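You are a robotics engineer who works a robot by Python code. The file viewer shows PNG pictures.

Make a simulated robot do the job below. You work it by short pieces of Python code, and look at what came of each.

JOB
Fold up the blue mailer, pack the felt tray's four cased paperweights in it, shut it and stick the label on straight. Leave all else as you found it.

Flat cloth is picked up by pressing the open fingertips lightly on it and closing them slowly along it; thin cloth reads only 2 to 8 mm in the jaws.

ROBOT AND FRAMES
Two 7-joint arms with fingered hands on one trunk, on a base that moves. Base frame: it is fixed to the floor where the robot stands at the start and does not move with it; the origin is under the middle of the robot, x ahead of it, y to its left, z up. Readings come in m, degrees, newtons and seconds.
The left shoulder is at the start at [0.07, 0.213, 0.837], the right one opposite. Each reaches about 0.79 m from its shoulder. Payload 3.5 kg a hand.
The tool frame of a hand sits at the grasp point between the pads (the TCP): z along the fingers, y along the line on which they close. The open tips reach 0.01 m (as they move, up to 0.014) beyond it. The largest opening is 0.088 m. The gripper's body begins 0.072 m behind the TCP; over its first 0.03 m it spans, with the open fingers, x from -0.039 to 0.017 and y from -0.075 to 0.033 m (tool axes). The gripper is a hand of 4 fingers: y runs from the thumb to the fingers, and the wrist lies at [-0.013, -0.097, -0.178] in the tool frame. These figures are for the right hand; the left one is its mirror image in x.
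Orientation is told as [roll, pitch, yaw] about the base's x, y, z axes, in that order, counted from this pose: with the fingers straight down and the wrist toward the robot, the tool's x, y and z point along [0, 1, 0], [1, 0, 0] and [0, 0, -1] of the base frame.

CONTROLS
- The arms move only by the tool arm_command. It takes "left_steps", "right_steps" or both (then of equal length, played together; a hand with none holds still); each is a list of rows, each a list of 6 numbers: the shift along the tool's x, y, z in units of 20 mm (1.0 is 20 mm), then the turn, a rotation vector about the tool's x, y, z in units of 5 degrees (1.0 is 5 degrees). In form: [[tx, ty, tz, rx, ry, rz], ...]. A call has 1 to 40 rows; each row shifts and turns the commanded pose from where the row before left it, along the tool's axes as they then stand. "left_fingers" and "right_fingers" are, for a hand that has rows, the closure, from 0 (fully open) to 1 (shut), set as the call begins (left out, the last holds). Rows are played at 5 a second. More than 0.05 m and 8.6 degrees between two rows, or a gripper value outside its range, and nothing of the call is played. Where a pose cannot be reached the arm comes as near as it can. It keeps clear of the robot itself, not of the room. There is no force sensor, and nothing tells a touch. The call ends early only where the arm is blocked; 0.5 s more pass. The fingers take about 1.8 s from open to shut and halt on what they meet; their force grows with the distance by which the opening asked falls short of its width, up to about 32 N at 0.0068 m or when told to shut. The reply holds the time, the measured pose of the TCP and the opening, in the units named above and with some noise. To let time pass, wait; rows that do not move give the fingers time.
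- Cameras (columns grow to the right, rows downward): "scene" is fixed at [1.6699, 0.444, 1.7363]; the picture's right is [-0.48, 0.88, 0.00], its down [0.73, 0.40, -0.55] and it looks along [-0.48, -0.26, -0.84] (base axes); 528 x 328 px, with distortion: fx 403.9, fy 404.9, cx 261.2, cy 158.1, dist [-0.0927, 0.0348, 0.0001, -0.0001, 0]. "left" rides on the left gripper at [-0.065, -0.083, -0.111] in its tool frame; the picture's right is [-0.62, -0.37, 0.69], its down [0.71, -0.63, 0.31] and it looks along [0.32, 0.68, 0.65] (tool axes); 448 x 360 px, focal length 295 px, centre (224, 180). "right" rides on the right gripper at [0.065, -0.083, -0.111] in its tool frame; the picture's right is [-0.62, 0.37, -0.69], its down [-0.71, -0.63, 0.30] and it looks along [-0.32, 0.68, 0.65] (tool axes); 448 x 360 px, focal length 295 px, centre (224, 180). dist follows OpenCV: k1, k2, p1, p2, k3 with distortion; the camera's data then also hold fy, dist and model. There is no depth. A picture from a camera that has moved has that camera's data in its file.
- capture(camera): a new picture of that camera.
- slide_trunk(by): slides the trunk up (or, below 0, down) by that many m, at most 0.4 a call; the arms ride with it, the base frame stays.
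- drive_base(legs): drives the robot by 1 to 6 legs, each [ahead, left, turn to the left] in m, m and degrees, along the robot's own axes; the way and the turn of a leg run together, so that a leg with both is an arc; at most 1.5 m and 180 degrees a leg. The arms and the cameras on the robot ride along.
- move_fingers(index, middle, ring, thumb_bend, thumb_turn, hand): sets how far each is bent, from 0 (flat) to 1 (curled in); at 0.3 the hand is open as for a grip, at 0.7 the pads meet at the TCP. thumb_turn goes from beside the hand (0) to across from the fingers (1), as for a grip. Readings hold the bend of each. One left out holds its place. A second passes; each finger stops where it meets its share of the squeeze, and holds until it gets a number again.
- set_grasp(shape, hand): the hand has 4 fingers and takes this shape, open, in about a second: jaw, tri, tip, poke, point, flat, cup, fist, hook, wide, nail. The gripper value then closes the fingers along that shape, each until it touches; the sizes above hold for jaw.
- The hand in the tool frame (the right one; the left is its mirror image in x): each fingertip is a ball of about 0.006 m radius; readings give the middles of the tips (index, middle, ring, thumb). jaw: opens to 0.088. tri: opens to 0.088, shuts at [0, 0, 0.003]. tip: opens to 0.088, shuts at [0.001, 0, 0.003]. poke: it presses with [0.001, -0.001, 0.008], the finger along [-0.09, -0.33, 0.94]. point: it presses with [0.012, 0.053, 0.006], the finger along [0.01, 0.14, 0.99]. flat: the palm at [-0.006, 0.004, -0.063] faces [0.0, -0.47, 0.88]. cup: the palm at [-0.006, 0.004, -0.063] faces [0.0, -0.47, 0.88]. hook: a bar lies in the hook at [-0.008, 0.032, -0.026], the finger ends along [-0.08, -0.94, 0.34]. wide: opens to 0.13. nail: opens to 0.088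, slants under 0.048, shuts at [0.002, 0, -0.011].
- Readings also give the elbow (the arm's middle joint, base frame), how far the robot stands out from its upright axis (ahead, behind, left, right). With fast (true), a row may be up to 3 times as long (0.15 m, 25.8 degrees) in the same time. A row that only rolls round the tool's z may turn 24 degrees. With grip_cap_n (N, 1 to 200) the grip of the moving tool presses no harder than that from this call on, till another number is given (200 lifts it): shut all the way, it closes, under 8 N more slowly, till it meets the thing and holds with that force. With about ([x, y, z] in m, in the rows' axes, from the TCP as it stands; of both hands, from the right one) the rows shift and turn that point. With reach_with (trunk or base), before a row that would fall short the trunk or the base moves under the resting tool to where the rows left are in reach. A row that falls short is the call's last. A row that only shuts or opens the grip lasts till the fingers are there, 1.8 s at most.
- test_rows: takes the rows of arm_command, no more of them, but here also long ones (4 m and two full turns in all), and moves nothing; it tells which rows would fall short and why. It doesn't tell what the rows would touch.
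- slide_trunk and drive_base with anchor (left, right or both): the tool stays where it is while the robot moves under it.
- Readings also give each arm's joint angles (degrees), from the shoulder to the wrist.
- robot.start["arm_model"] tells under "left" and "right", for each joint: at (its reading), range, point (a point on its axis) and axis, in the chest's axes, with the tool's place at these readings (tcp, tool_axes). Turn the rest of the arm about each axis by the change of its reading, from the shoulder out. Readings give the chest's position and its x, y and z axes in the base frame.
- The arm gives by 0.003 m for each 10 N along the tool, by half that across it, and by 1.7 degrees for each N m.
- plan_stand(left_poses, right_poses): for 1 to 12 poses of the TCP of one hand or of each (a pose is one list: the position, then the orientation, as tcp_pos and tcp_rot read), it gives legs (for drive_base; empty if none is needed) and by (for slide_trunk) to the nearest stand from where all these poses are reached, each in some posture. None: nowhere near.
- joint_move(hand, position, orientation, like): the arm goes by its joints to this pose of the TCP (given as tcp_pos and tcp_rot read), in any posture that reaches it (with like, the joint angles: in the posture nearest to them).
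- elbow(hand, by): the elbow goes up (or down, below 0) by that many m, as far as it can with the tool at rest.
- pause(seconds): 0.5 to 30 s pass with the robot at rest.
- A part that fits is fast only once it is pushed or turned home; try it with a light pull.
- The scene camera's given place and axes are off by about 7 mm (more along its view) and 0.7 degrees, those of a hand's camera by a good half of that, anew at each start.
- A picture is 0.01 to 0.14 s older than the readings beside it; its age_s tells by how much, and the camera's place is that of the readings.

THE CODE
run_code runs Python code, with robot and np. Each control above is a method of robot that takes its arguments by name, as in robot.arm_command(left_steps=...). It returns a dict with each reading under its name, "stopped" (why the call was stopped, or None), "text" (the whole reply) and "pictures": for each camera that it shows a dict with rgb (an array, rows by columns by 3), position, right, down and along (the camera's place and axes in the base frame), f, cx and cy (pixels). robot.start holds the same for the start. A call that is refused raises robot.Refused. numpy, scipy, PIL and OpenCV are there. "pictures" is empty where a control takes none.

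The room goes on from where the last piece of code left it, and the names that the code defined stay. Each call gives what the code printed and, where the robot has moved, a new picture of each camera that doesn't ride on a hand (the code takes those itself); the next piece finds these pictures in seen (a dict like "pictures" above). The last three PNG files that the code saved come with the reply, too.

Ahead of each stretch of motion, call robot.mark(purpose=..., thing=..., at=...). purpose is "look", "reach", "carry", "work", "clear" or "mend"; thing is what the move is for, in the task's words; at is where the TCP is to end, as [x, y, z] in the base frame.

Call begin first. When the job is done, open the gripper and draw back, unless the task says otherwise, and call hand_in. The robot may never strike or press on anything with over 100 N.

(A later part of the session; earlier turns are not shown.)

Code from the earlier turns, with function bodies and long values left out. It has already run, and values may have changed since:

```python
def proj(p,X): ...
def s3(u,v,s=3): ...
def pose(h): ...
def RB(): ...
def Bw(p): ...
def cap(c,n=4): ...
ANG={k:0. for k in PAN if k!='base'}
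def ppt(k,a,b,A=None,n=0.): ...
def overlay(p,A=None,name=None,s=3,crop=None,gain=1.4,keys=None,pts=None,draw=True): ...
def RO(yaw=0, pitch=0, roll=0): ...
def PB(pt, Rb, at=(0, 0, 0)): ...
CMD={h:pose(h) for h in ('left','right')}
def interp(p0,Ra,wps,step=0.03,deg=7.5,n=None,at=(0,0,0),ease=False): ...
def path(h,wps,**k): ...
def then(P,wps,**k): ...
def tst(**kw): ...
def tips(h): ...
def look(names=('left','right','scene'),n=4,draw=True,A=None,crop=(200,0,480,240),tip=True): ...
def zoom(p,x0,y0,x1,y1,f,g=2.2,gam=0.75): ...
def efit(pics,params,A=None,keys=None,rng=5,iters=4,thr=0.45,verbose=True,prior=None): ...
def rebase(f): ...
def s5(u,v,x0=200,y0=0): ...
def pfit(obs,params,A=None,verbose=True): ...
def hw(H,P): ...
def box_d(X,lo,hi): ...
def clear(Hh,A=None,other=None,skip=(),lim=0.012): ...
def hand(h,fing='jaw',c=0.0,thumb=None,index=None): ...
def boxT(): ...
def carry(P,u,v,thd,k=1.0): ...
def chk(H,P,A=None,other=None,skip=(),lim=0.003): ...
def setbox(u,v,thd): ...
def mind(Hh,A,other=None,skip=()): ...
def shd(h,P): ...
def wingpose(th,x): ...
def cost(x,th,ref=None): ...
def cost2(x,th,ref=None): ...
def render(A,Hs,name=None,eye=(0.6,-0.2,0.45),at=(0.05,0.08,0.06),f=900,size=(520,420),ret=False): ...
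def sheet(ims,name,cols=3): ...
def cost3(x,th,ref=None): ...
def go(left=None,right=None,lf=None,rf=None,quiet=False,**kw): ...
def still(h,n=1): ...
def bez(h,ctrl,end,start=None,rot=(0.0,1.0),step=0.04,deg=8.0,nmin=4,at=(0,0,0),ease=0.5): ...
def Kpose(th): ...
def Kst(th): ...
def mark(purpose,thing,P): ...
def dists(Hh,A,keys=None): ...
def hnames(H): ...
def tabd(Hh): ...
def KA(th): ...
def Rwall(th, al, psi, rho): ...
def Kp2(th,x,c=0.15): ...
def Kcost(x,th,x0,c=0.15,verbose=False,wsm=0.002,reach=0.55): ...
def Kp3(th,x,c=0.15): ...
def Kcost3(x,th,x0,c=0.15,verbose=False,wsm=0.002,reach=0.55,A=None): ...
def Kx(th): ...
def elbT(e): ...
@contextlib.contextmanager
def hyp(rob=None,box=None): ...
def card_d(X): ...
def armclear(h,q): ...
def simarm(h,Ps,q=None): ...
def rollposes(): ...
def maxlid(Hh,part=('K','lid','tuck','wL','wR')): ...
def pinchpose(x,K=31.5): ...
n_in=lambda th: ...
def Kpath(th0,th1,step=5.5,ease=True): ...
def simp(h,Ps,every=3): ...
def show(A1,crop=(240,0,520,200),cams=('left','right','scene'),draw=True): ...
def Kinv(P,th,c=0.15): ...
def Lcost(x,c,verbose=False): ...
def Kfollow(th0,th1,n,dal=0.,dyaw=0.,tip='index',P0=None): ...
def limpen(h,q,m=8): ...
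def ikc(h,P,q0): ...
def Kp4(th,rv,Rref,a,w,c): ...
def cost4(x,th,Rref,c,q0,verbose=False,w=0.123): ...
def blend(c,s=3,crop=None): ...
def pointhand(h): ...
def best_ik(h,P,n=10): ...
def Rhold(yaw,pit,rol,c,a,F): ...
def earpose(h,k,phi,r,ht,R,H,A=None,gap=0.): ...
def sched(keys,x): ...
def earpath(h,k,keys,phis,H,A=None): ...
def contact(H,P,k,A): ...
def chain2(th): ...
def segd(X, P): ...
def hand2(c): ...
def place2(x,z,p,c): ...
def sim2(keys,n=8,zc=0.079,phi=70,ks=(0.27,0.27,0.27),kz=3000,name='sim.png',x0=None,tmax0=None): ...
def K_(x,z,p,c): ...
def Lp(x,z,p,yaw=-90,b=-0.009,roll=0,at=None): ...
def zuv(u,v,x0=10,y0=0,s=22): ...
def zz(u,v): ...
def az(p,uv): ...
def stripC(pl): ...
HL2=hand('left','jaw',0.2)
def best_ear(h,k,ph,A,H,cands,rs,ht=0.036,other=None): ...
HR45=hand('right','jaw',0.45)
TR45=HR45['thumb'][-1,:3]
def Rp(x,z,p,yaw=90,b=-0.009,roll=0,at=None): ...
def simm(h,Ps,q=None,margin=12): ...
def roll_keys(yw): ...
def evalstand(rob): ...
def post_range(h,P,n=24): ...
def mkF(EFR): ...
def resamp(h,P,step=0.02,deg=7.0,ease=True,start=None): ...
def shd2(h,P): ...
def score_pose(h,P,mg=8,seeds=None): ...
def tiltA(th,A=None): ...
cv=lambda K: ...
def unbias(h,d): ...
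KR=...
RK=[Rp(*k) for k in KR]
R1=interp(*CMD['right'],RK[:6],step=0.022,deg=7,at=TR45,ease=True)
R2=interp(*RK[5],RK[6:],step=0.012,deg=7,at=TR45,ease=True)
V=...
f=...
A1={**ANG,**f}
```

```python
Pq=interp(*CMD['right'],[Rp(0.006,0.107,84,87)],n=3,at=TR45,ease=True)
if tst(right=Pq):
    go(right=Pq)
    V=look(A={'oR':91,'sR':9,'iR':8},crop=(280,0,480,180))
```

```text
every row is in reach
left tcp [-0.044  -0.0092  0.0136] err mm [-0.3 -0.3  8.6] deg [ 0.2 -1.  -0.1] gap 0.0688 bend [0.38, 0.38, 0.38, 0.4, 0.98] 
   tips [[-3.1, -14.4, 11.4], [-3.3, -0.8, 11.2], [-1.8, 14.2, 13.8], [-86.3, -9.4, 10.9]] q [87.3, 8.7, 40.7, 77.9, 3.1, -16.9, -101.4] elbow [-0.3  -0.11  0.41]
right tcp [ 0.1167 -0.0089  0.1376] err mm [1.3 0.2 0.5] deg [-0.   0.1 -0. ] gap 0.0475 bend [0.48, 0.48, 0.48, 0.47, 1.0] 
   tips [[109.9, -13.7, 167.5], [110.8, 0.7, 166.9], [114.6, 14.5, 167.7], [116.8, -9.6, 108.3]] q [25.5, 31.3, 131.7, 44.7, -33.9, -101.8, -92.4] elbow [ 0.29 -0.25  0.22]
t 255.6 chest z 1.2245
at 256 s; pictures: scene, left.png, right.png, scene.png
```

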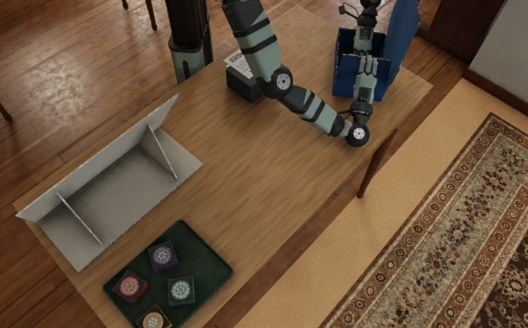

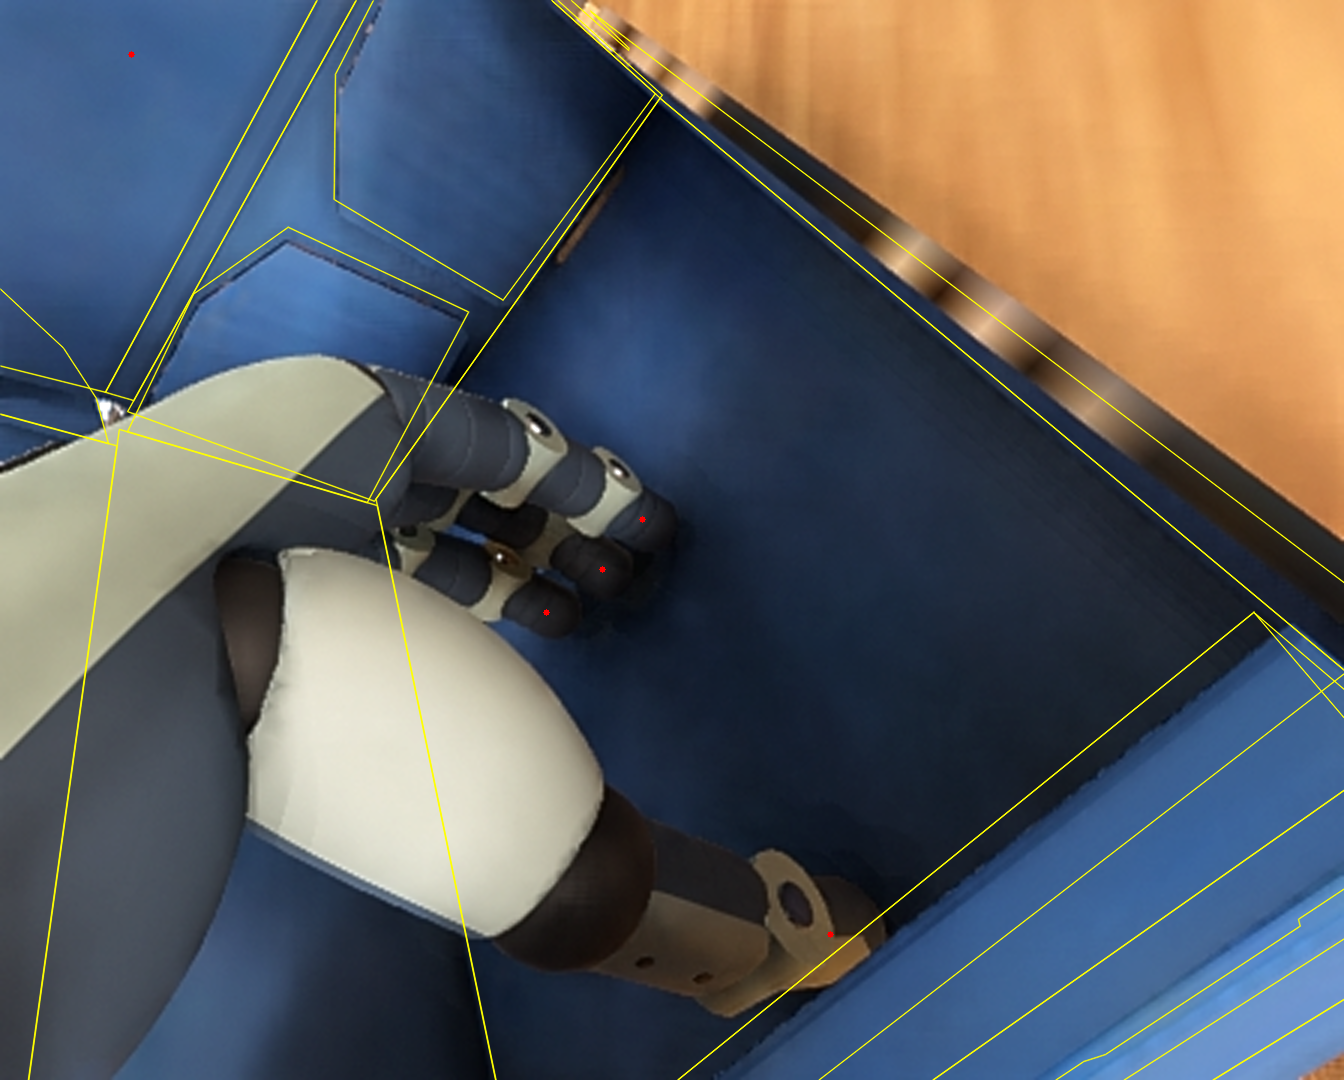

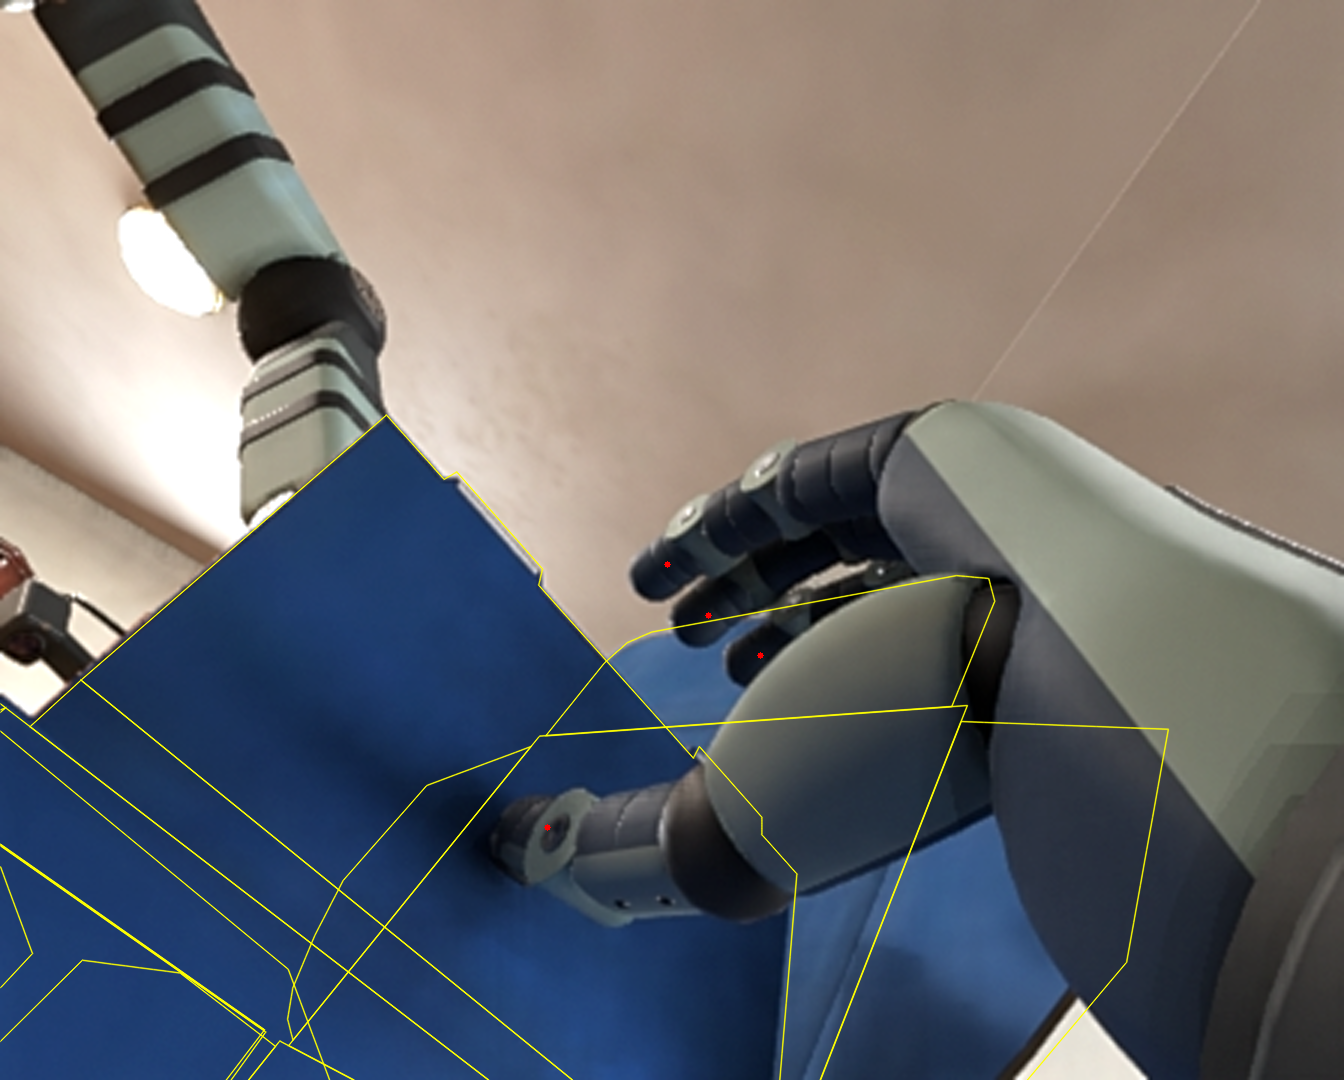

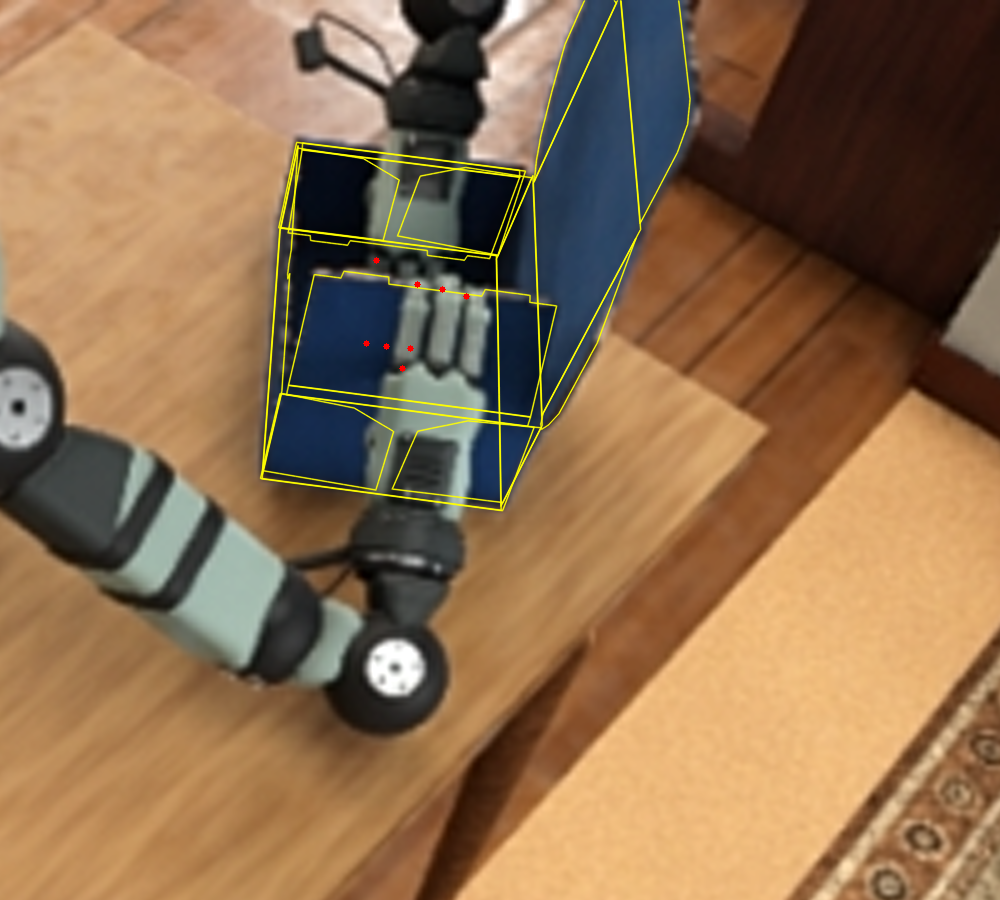

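```python
K2=[(0.005,0.096,80,87),(0.001,0.086,76,88),(-0.004,0.080,67,89),(-0.0075,0.075,54,90),(-0.008,0.069,36,90),(-0.008,0.066,20,90)]
R2=interp(*CMD['right'],[Rp(*k) for k in K2],step=0.010,deg=7,at=TR45,ease=True)
print(len(R2),chk(HR45,R2,other=hw(HL2,pose('left')),skip=('oR','sR','iR'),lim=0.022))
if tst(right=R2):
    go(right=R2)
    V=look(A={'oR':90,'sR':49,'iR':44},crop=(280,0,480,180))
```

```text
13 {'thumb-eFR': (1.6, 12), 'thumb-eBR': (12.1, 12)}
every row is in reach
left tcp [-0.0439 -0.0091  0.0135] err mm [-0.3 -0.2  8.5] deg [ 0.1 -0.7 -0.1] gap 0.0698 bend [0.38, 0.38, 0.38, 0.39, 0.98] 
   tips [[-3.1, -14.4, 11.1], [-1.9, 1.0, 11.4], [-1.8, 14.3, 13.5], [-86.3, -9.3, 11.0]] q [87.5, 8.5, 40.7, 78.0, 3.4, -16.7, -101.2] elbow [-0.3  -0.11  0.41]
right tcp [ 0.0993 -0.0079  0.0826] err mm [-1.6  1.1  1. ] deg [-0.2  0.1 -0. ] gap 0.0471 bend [0.48, 0.48, 0.48, 0.49, 1.0] 
   tips [[69.8, -13.6, 90.1], [69.2, 1.5, 89.4], [70.7, 15.5, 92.7], [128.2, -8.6, 70.4]] q [98.6, 39.9, 19.0, 88.3, -30.2, -36.2, -105.3] elbow [ 0.33 -0.14  0.45]
t 258.7 chest z 1.2249
at 259 s; pictures: scene, left.png, right.png, scene.png
```

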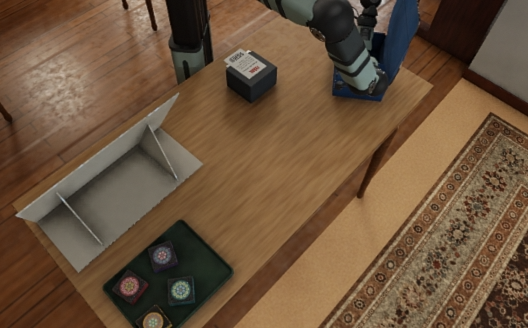

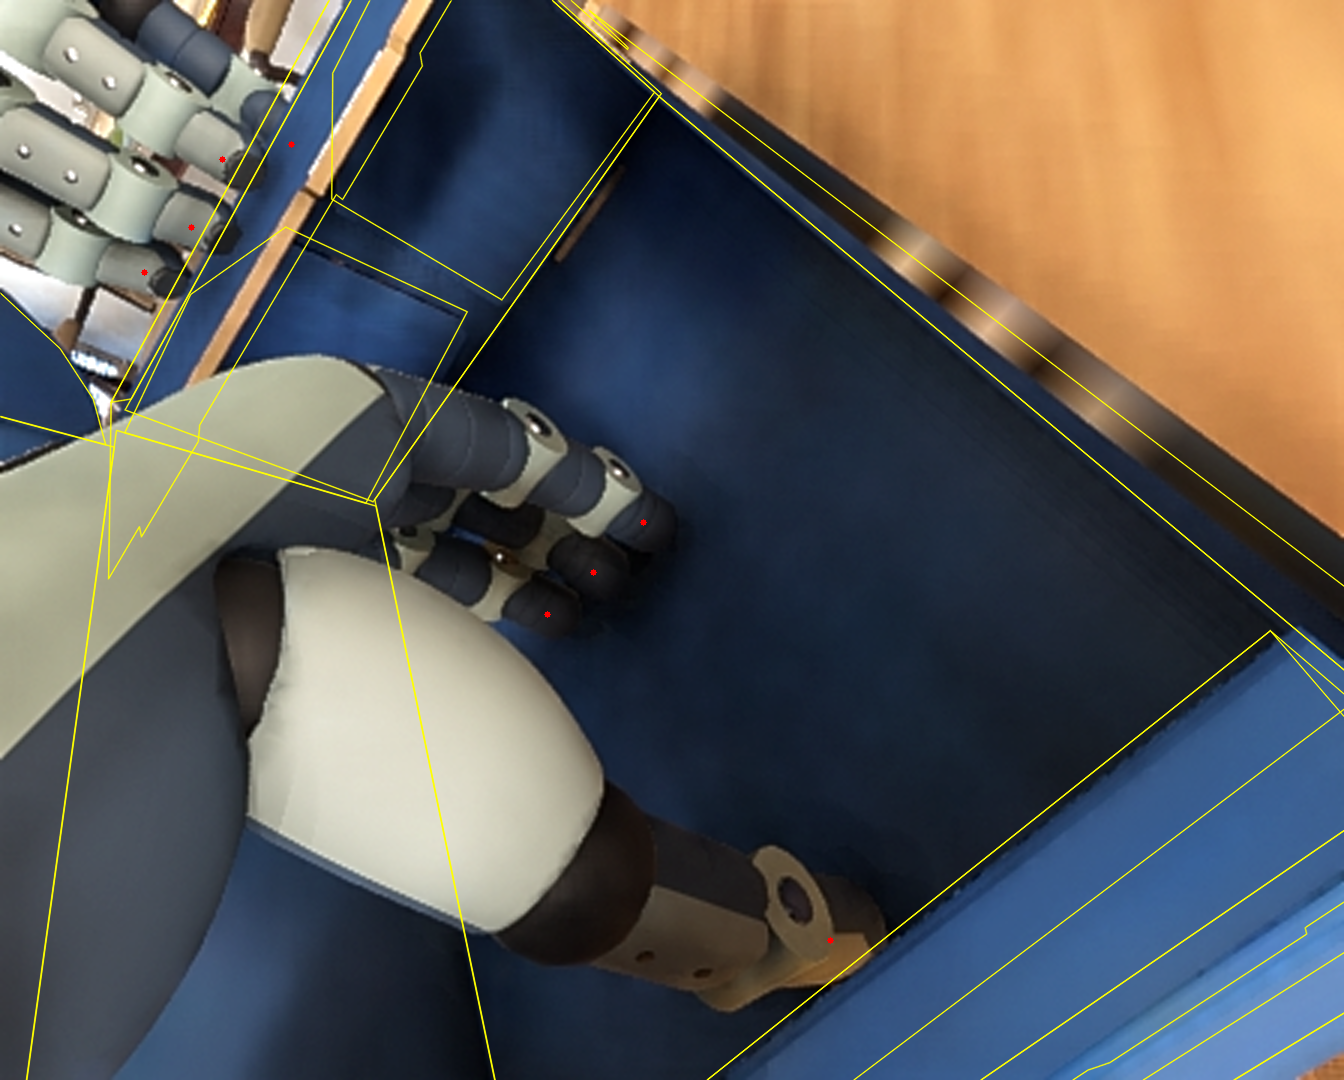

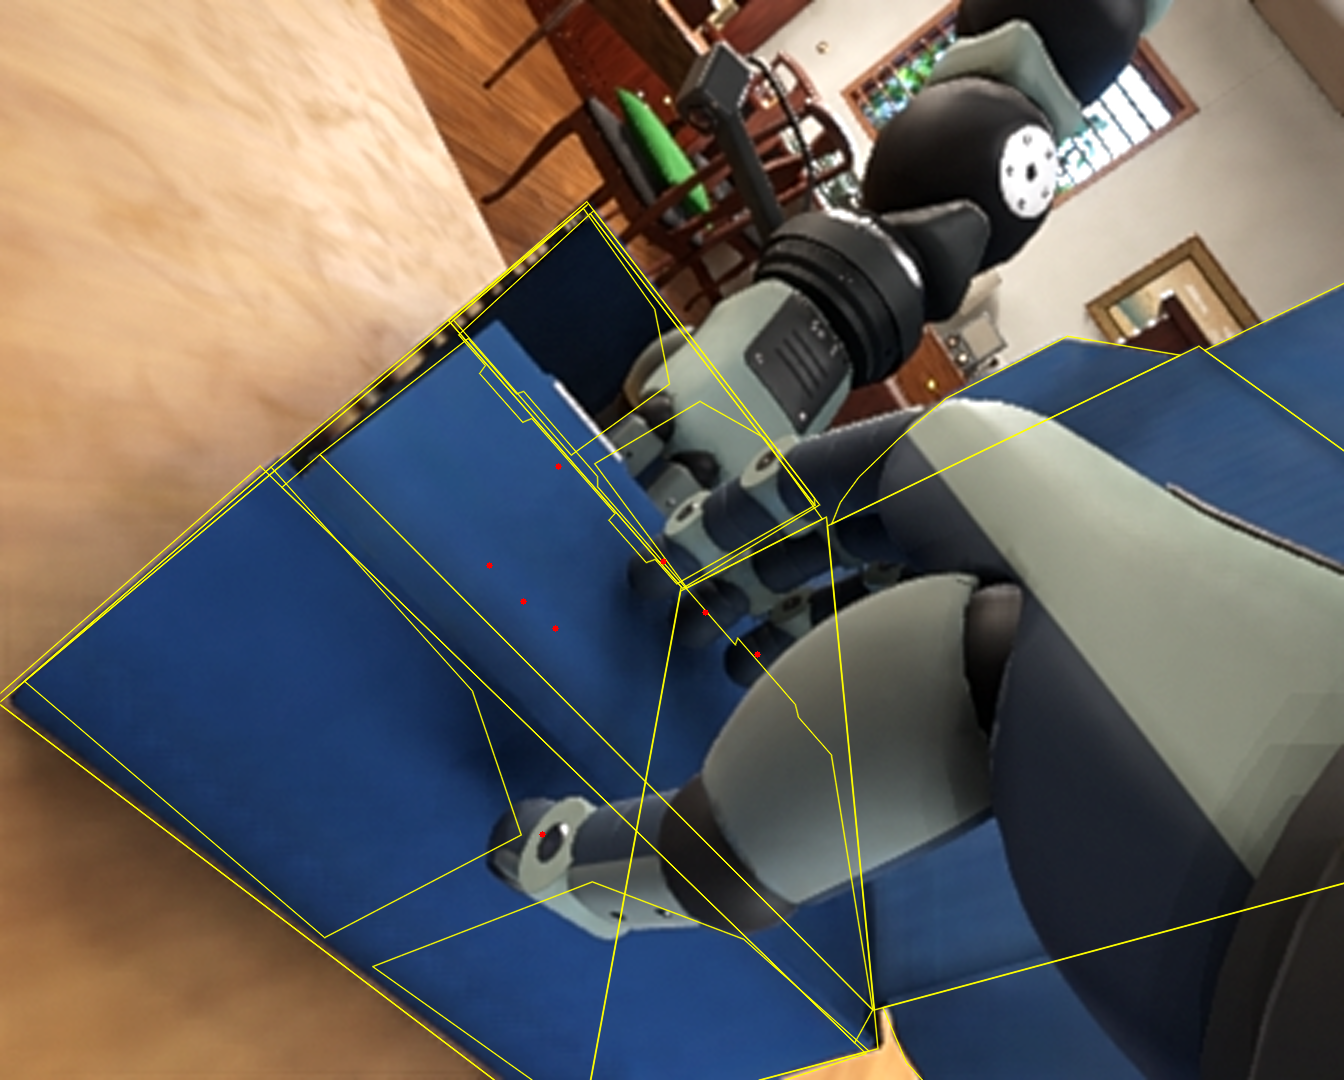

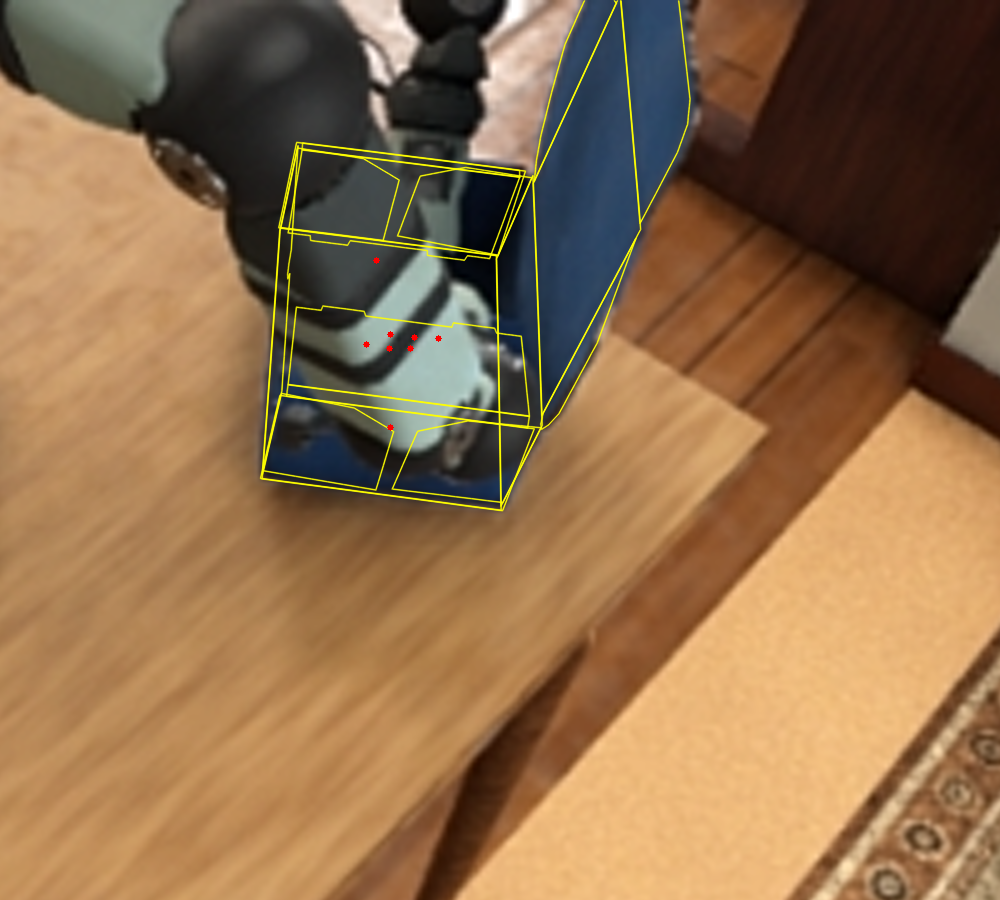

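```python
import linecache
K3=[(-0.0085,0.060,8,90),(-0.0085,0.052,0,90),(-0.0085,0.036,0,90)]
P4=interp(*CMD['right'],[Rp(*k) for k in K3],step=0.007,deg=5.5,at=TR45,ease=True)
Pm=PB([0.1160,-0.008,0.032],RO(90,0,0));Pe=PB([0.1215,-0.008,0.0215],RO(90,0,0))
P5=interp(*P4[-1],[Pm],n=4);P5=then(P5,[Pe],n=4)+[Pe]*7
if tst(right=P4+P5):
    mark('work','right inner wall of the blue mailer',P5)
    go(right=P4)
    go(right=P5,rf=1.0,grip_cap_n=22)
    ANG.update(oR=90,sR=88,iR=90,eBR=90,eFR=90)
    V=look(crop=(280,0,480,180))
```

```text
every row is in reach
left tcp [-0.0425 -0.0082  0.0132] err mm [1.1 0.7 8.2] deg [ 0.2 -0.9  0.2] gap 0.0712 bend [0.38, 0.37, 0.38, 0.37, 0.98] 
   tips [[-1.7, -13.3, 10.9], [-0.6, 2.2, 11.3], [-0.5, 15.4, 13.3], [-84.8, -8.9, 9.2]] q [87.5, 8.6, 40.8, 78.1, 3.3, -16.4, -101.1] elbow [-0.3  -0.11  0.41]
right tcp [ 0.0966 -0.0085  0.0429] err mm [-1.   0.5  1.1] deg [0.2 0.2 0.1] gap 0.0485 bend [0.47, 0.47, 0.48, 0.49, 1.0] 
   tips [[65.5, -13.8, 38.5], [65.2, 0.3, 38.8], [66.3, 14.8, 42.8], [128.0, -9.1, 41.3]] q [103.3, 26.3, 13.8, 92.8, -17.1, -21.2, -103.2] elbow [ 0.27 -0.11  0.48]
t 260.8 chest z 1.2249
left tcp [-0.0422 -0.0081  0.013 ] err mm [1.5 0.9 8. ] deg [ 0.2 -1.   0.3] gap 0.0693 bend [0.38, 0.38, 0.38, 0.39, 0.99] 
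   tips [[-1.3, -13.0, 10.8], [-0.7, 1.1, 11.0], [-0.2, 15.7, 13.2], [-84.7, -8.4, 10.5]] q [87.4, 8.7, 40.9, 78.1, 3.3, -16.3, -101.1] elbow [-0.3  -0.11  0.41]
right tcp [ 0.1206 -0.0081  0.0222] err mm [-0.9 -0.1  0.7] deg [0.1 0.1 0.2] gap 0.0309 bend [0.44, 0.44, 0.45, 0.75, 1.0] 
   tips [[86.5, -12.8, 19.1], [86.4, 0.4, 19.3], [86.8, 14.3, 22.3], [121.3, -9.6, 21.8]] q [99.4, 28.8, 13.8, 88.3, -17.7, -23.9, -106.1] elbow [ 0.28 -0.11  0.46]
t 264.3 chest z 1.2247
at 266 s; pictures: scene, left.png, right.png, scene.png
```

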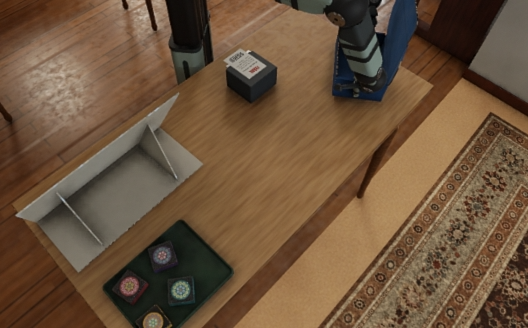

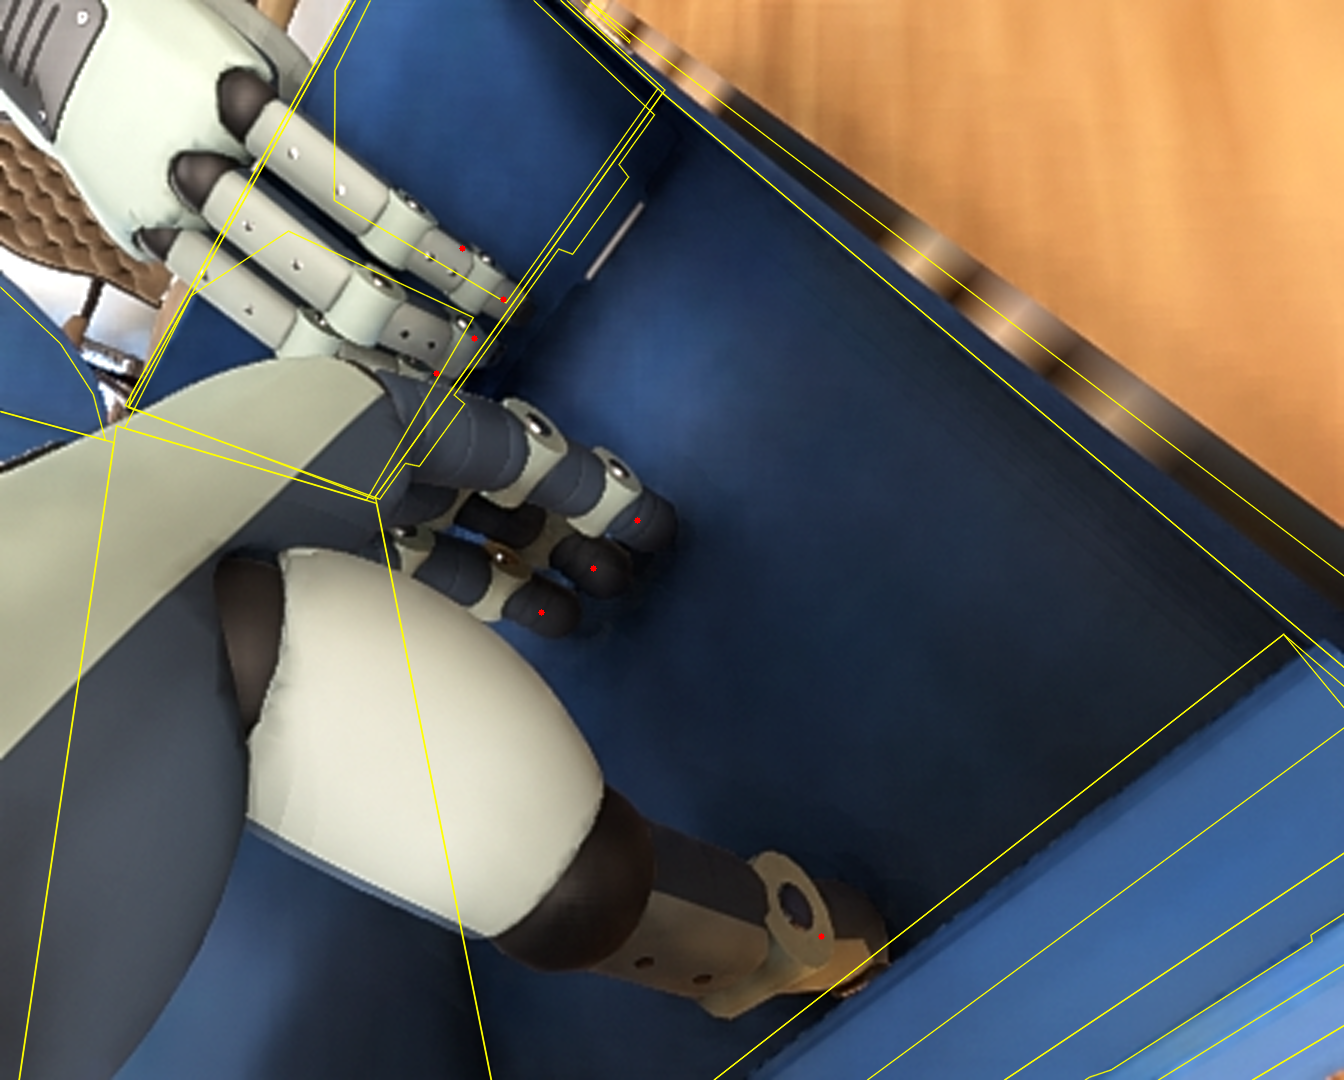

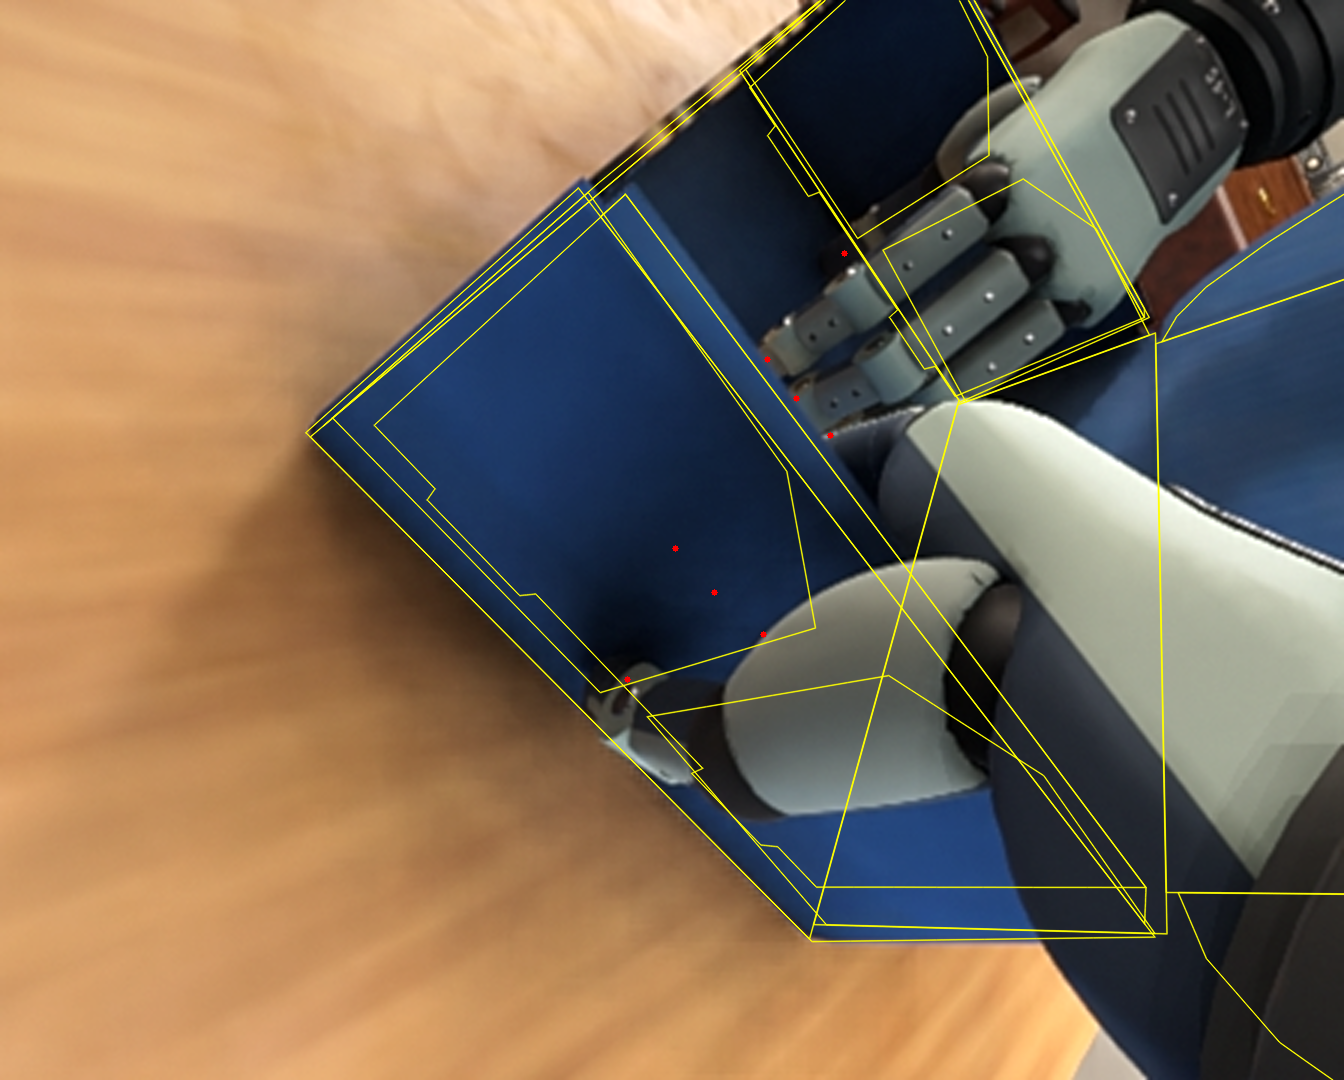

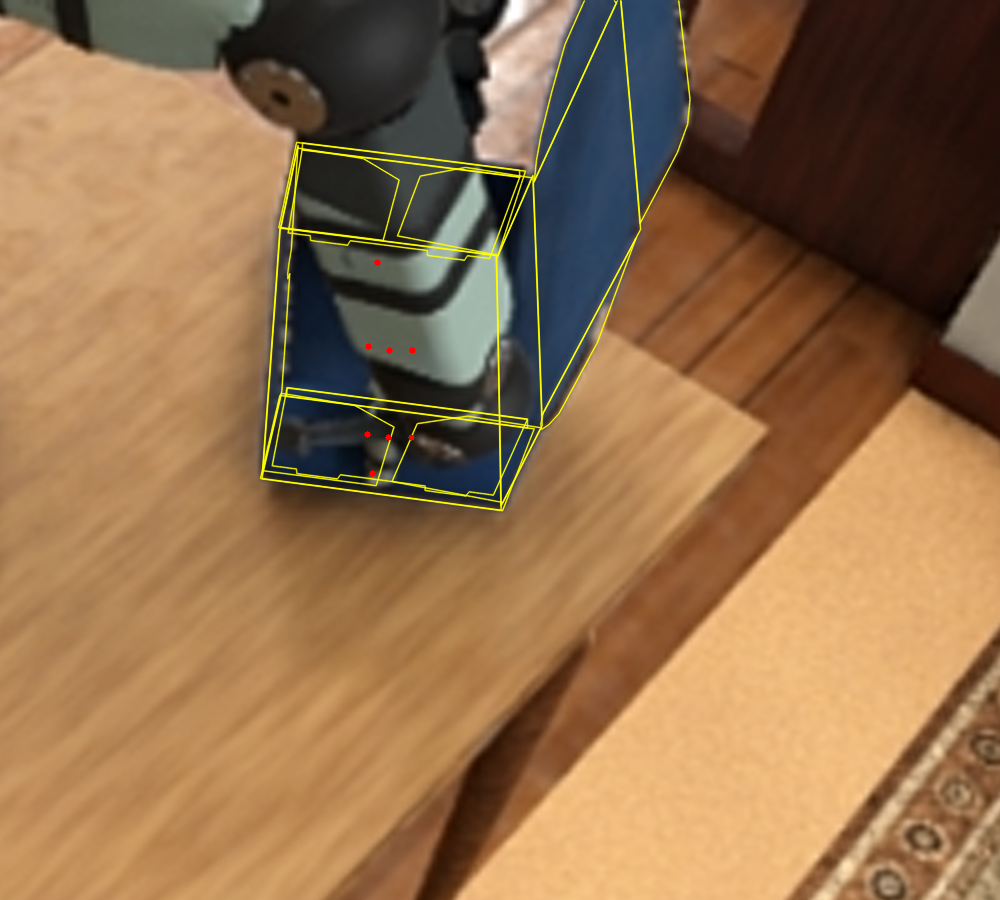

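```python
go(right=still('right',5),rf=1.0)
V=look(crop=(280,0,480,180),names=('left','right'))
```

```text
left tcp [-0.0418 -0.0088  0.0129] err mm [1.9 0.1 7.9] deg [ 0.2 -0.8  0.2] gap 0.0691 bend [0.38, 0.38, 0.38, 0.39, 0.99] 
   tips [[-0.9, -13.8, 10.6], [-0.3, 0.3, 10.7], [0.2, 14.9, 13.0], [-82.2, -9.6, 10.5]] q [87.5, 8.6, 40.8, 78.1, 3.3, -16.5, -101.2] elbow [-0.3  -0.11  0.41]
right tcp [ 0.1254 -0.0071  0.0212] err mm [ 3.9  0.9 -0.3] deg [-0.3 -0.2 -0.2] gap 0.0162 bend [0.55, 0.54, 0.54, 0.74, 1.0] 
   tips [[101.9, -11.1, 18.6], [101.2, 2.2, 18.6], [100.9, 17.1, 20.8], [120.3, -7.1, 21.7]] q [99.4, 28.8, 13.6, 88.2, -17.3, -24.0, -106.0] elbow [ 0.28 -0.11  0.46]
t 268.1 chest z 1.2251
at 268 s; pictures: scene, left.png, right.png
```

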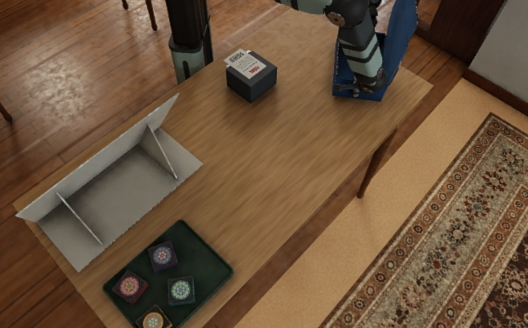

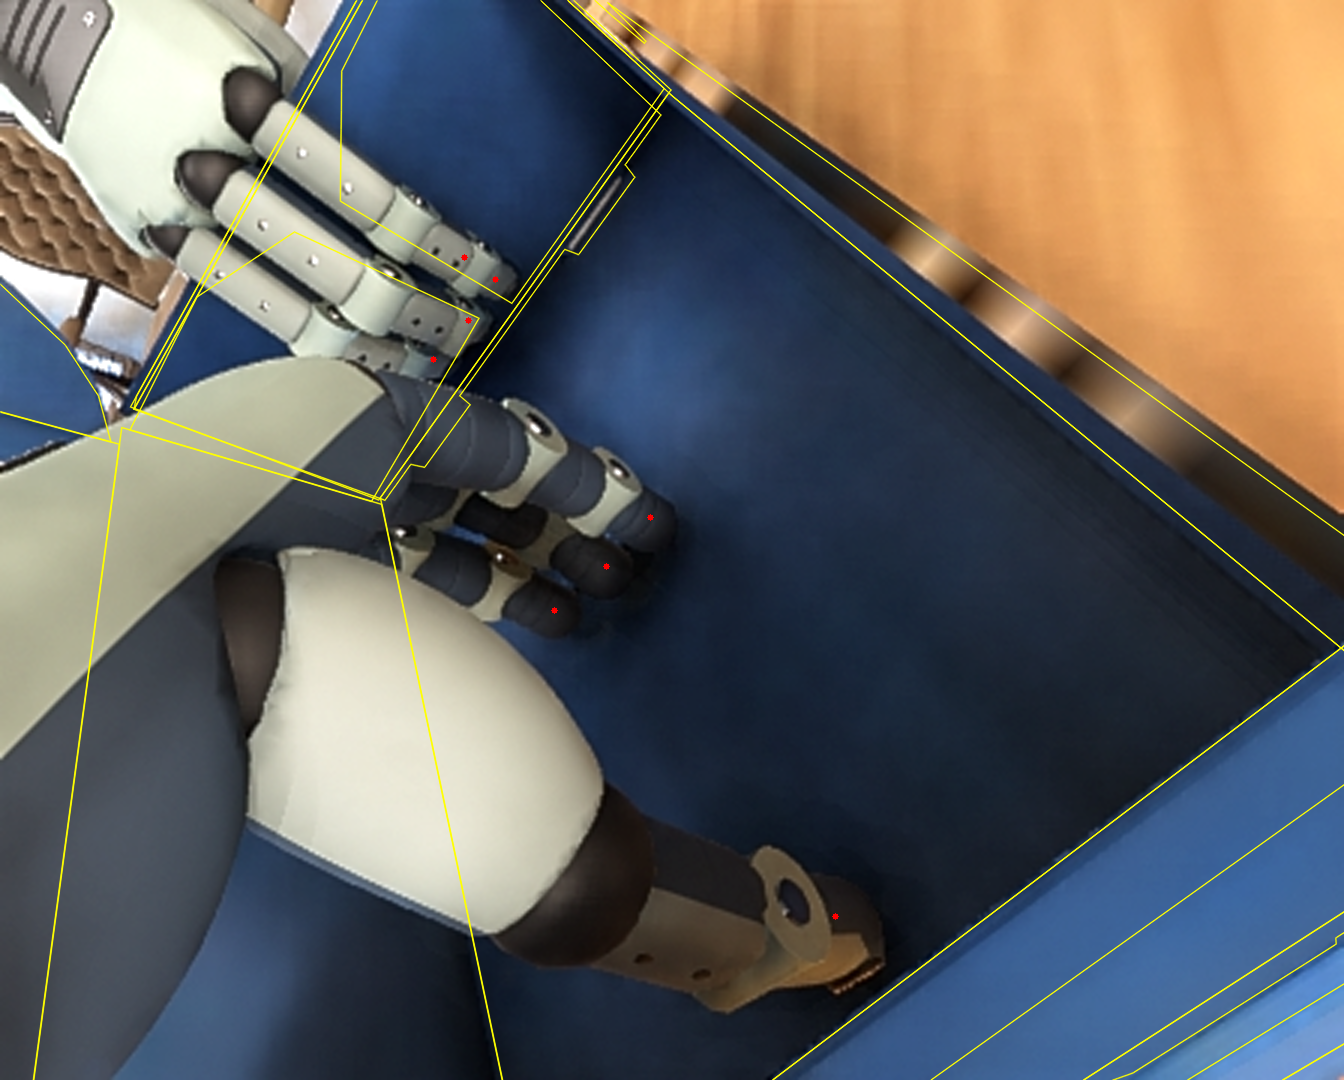

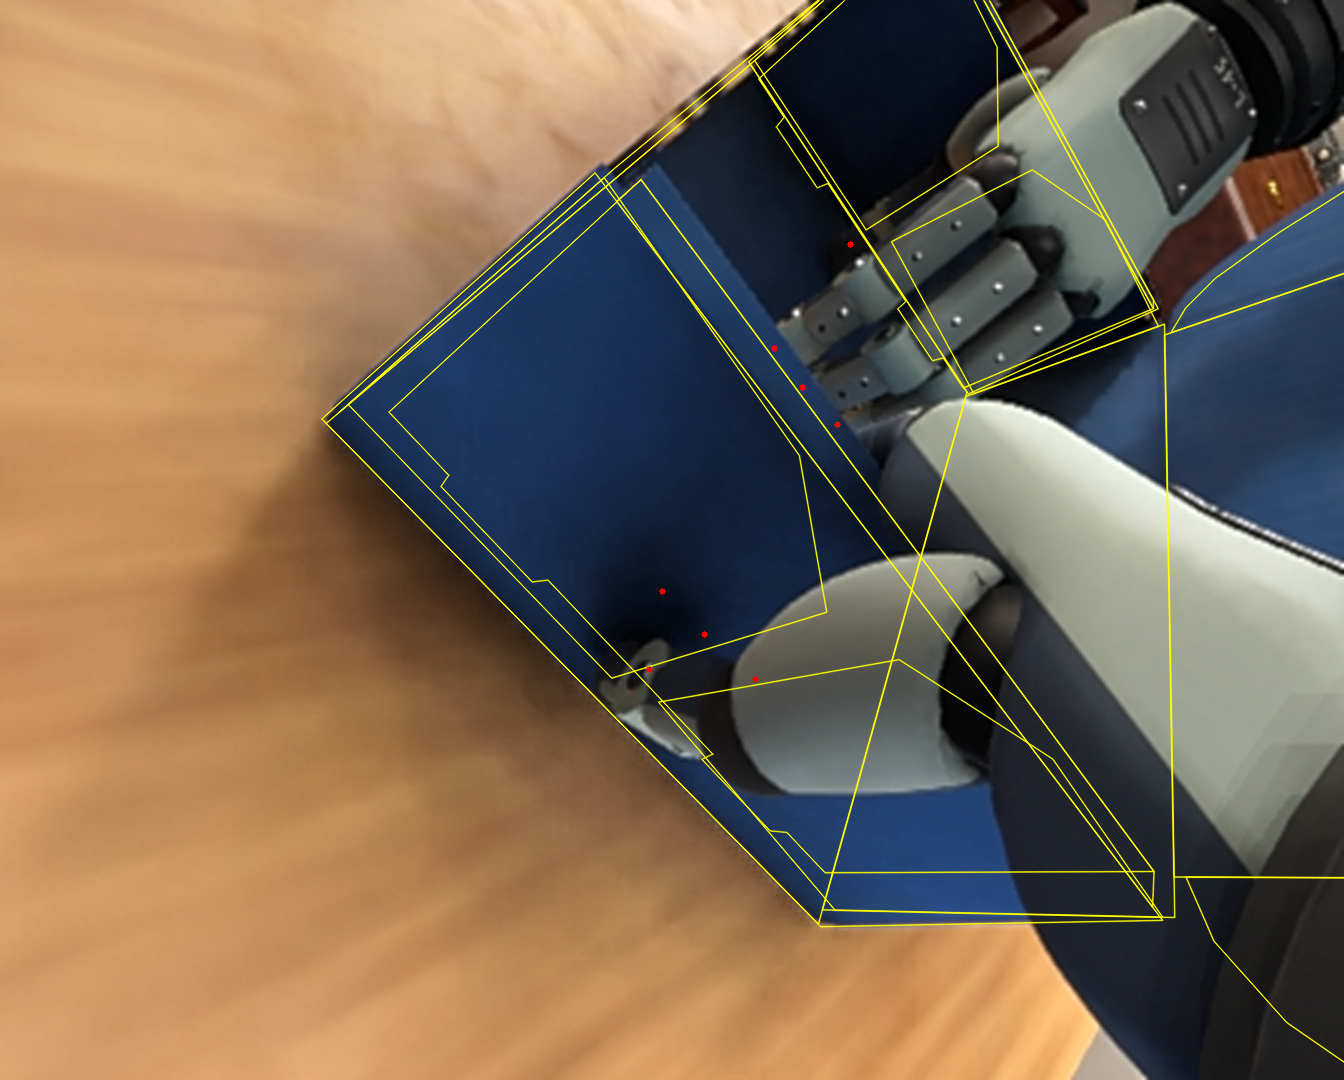

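```python
def bead():
    pl=cap('left',10);pr=cap('right',10)
    return pl,pr
def beadpic(L,name='z.png'):
    ims=[]
    for pl,pr in L:
        uv=proj(pl,Bw([0.110,-0.041,0.002]))[0].round().astype(int)
        ims.append(zoom(pl,max(0,uv[0]-35),max(0,uv[1]-35),max(0,uv[0]-35)+70,max(0,uv[1]-35)+70,7,g=2.5,gam=0.75))
    sheet(ims,name,cols=min(3,len(ims)))
B0=bead()
Pe=PB([0.1258,-0.008,0.0105],RO(90,0,0))
go(right=path('right',[Pe],n=4))
B1=bead()
Pe=PB([0.1260,-0.008,0.0035],RO(90,0,0))
go(right=still('right',2)+path('right',[Pe],n=4)+[Pe],rf=1.0,grip_cap_n=11)
B2=bead();beadpic([B0,B1,B2])
overlay(B2[0],name='left.png',draw=False);overlay(B2[1],name='right.png');0
```

```text
left tcp [-0.0422 -0.0089  0.0129] err mm [1.4 0.1 7.9] deg [ 0.4 -0.8  0. ] gap 0.0686 bend [0.38, 0.38, 0.38, 0.39, 0.99] 
   tips [[-1.4, -14.0, 10.5], [-0.7, 0.1, 10.7], [-0.1, 14.7, 13.1], [-82.6, -9.5, 10.5]] q [87.3, 8.5, 40.8, 77.6, 3.3, -16.6, -101.2] elbow [-0.3  -0.11  0.41]
right tcp [ 0.1266 -0.0069  0.0173] err mm [0.8 1.1 6.8] deg [-0.   0.5  0.1] gap 0.0102 bend [0.56, 0.55, 0.55, 0.7, 1.0] 
   tips [[104.0, -11.7, 14.3], [103.9, 2.8, 15.7], [104.3, 15.9, 17.6], [120.8, -7.0, 16.3]] q [98.2, 29.0, 13.8, 86.7, -18.3, -24.8, -106.3] elbow [ 0.29 -0.12  0.46]
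t 269.4 chest z 1.2242
left tcp [-0.0425 -0.0074  0.0134] err mm [1.2 1.5 8.4] deg [ 0.5 -1.   0. ] gap 0.072 bend [0.38, 0.38, 0.38, 0.37, 0.98] 
   tips [[-1.6, -12.6, 11.2], [-1.7, 3.1, 10.4], [-0.3, 16.1, 13.7], [-83.8, -8.0, 9.4]] q [87.2, 8.6, 40.8, 77.5, 3.1, -16.8, -101.3] elbow [-0.3  -0.11  0.41]
right tcp [ 0.1264 -0.0066  0.0156] err mm [ 0.4  1.4 12.1] deg [0.3 0.7 0.1] gap 0.0101 bend [0.56, 0.54, 0.55, 0.32, 1.0] 
   tips [[103.8, -11.4, 12.7], [102.6, 3.0, 13.2], [103.7, 15.8, 16.1], [122.1, -6.6, 15.2]] q [97.2, 29.0, 14.1, 85.7, -18.9, -24.9, -106.4] elbow [ 0.28 -0.11  0.45]
t 271.3 chest z 1.2237
at 271 s; pictures: scene, z.png, left.png, right.png
```

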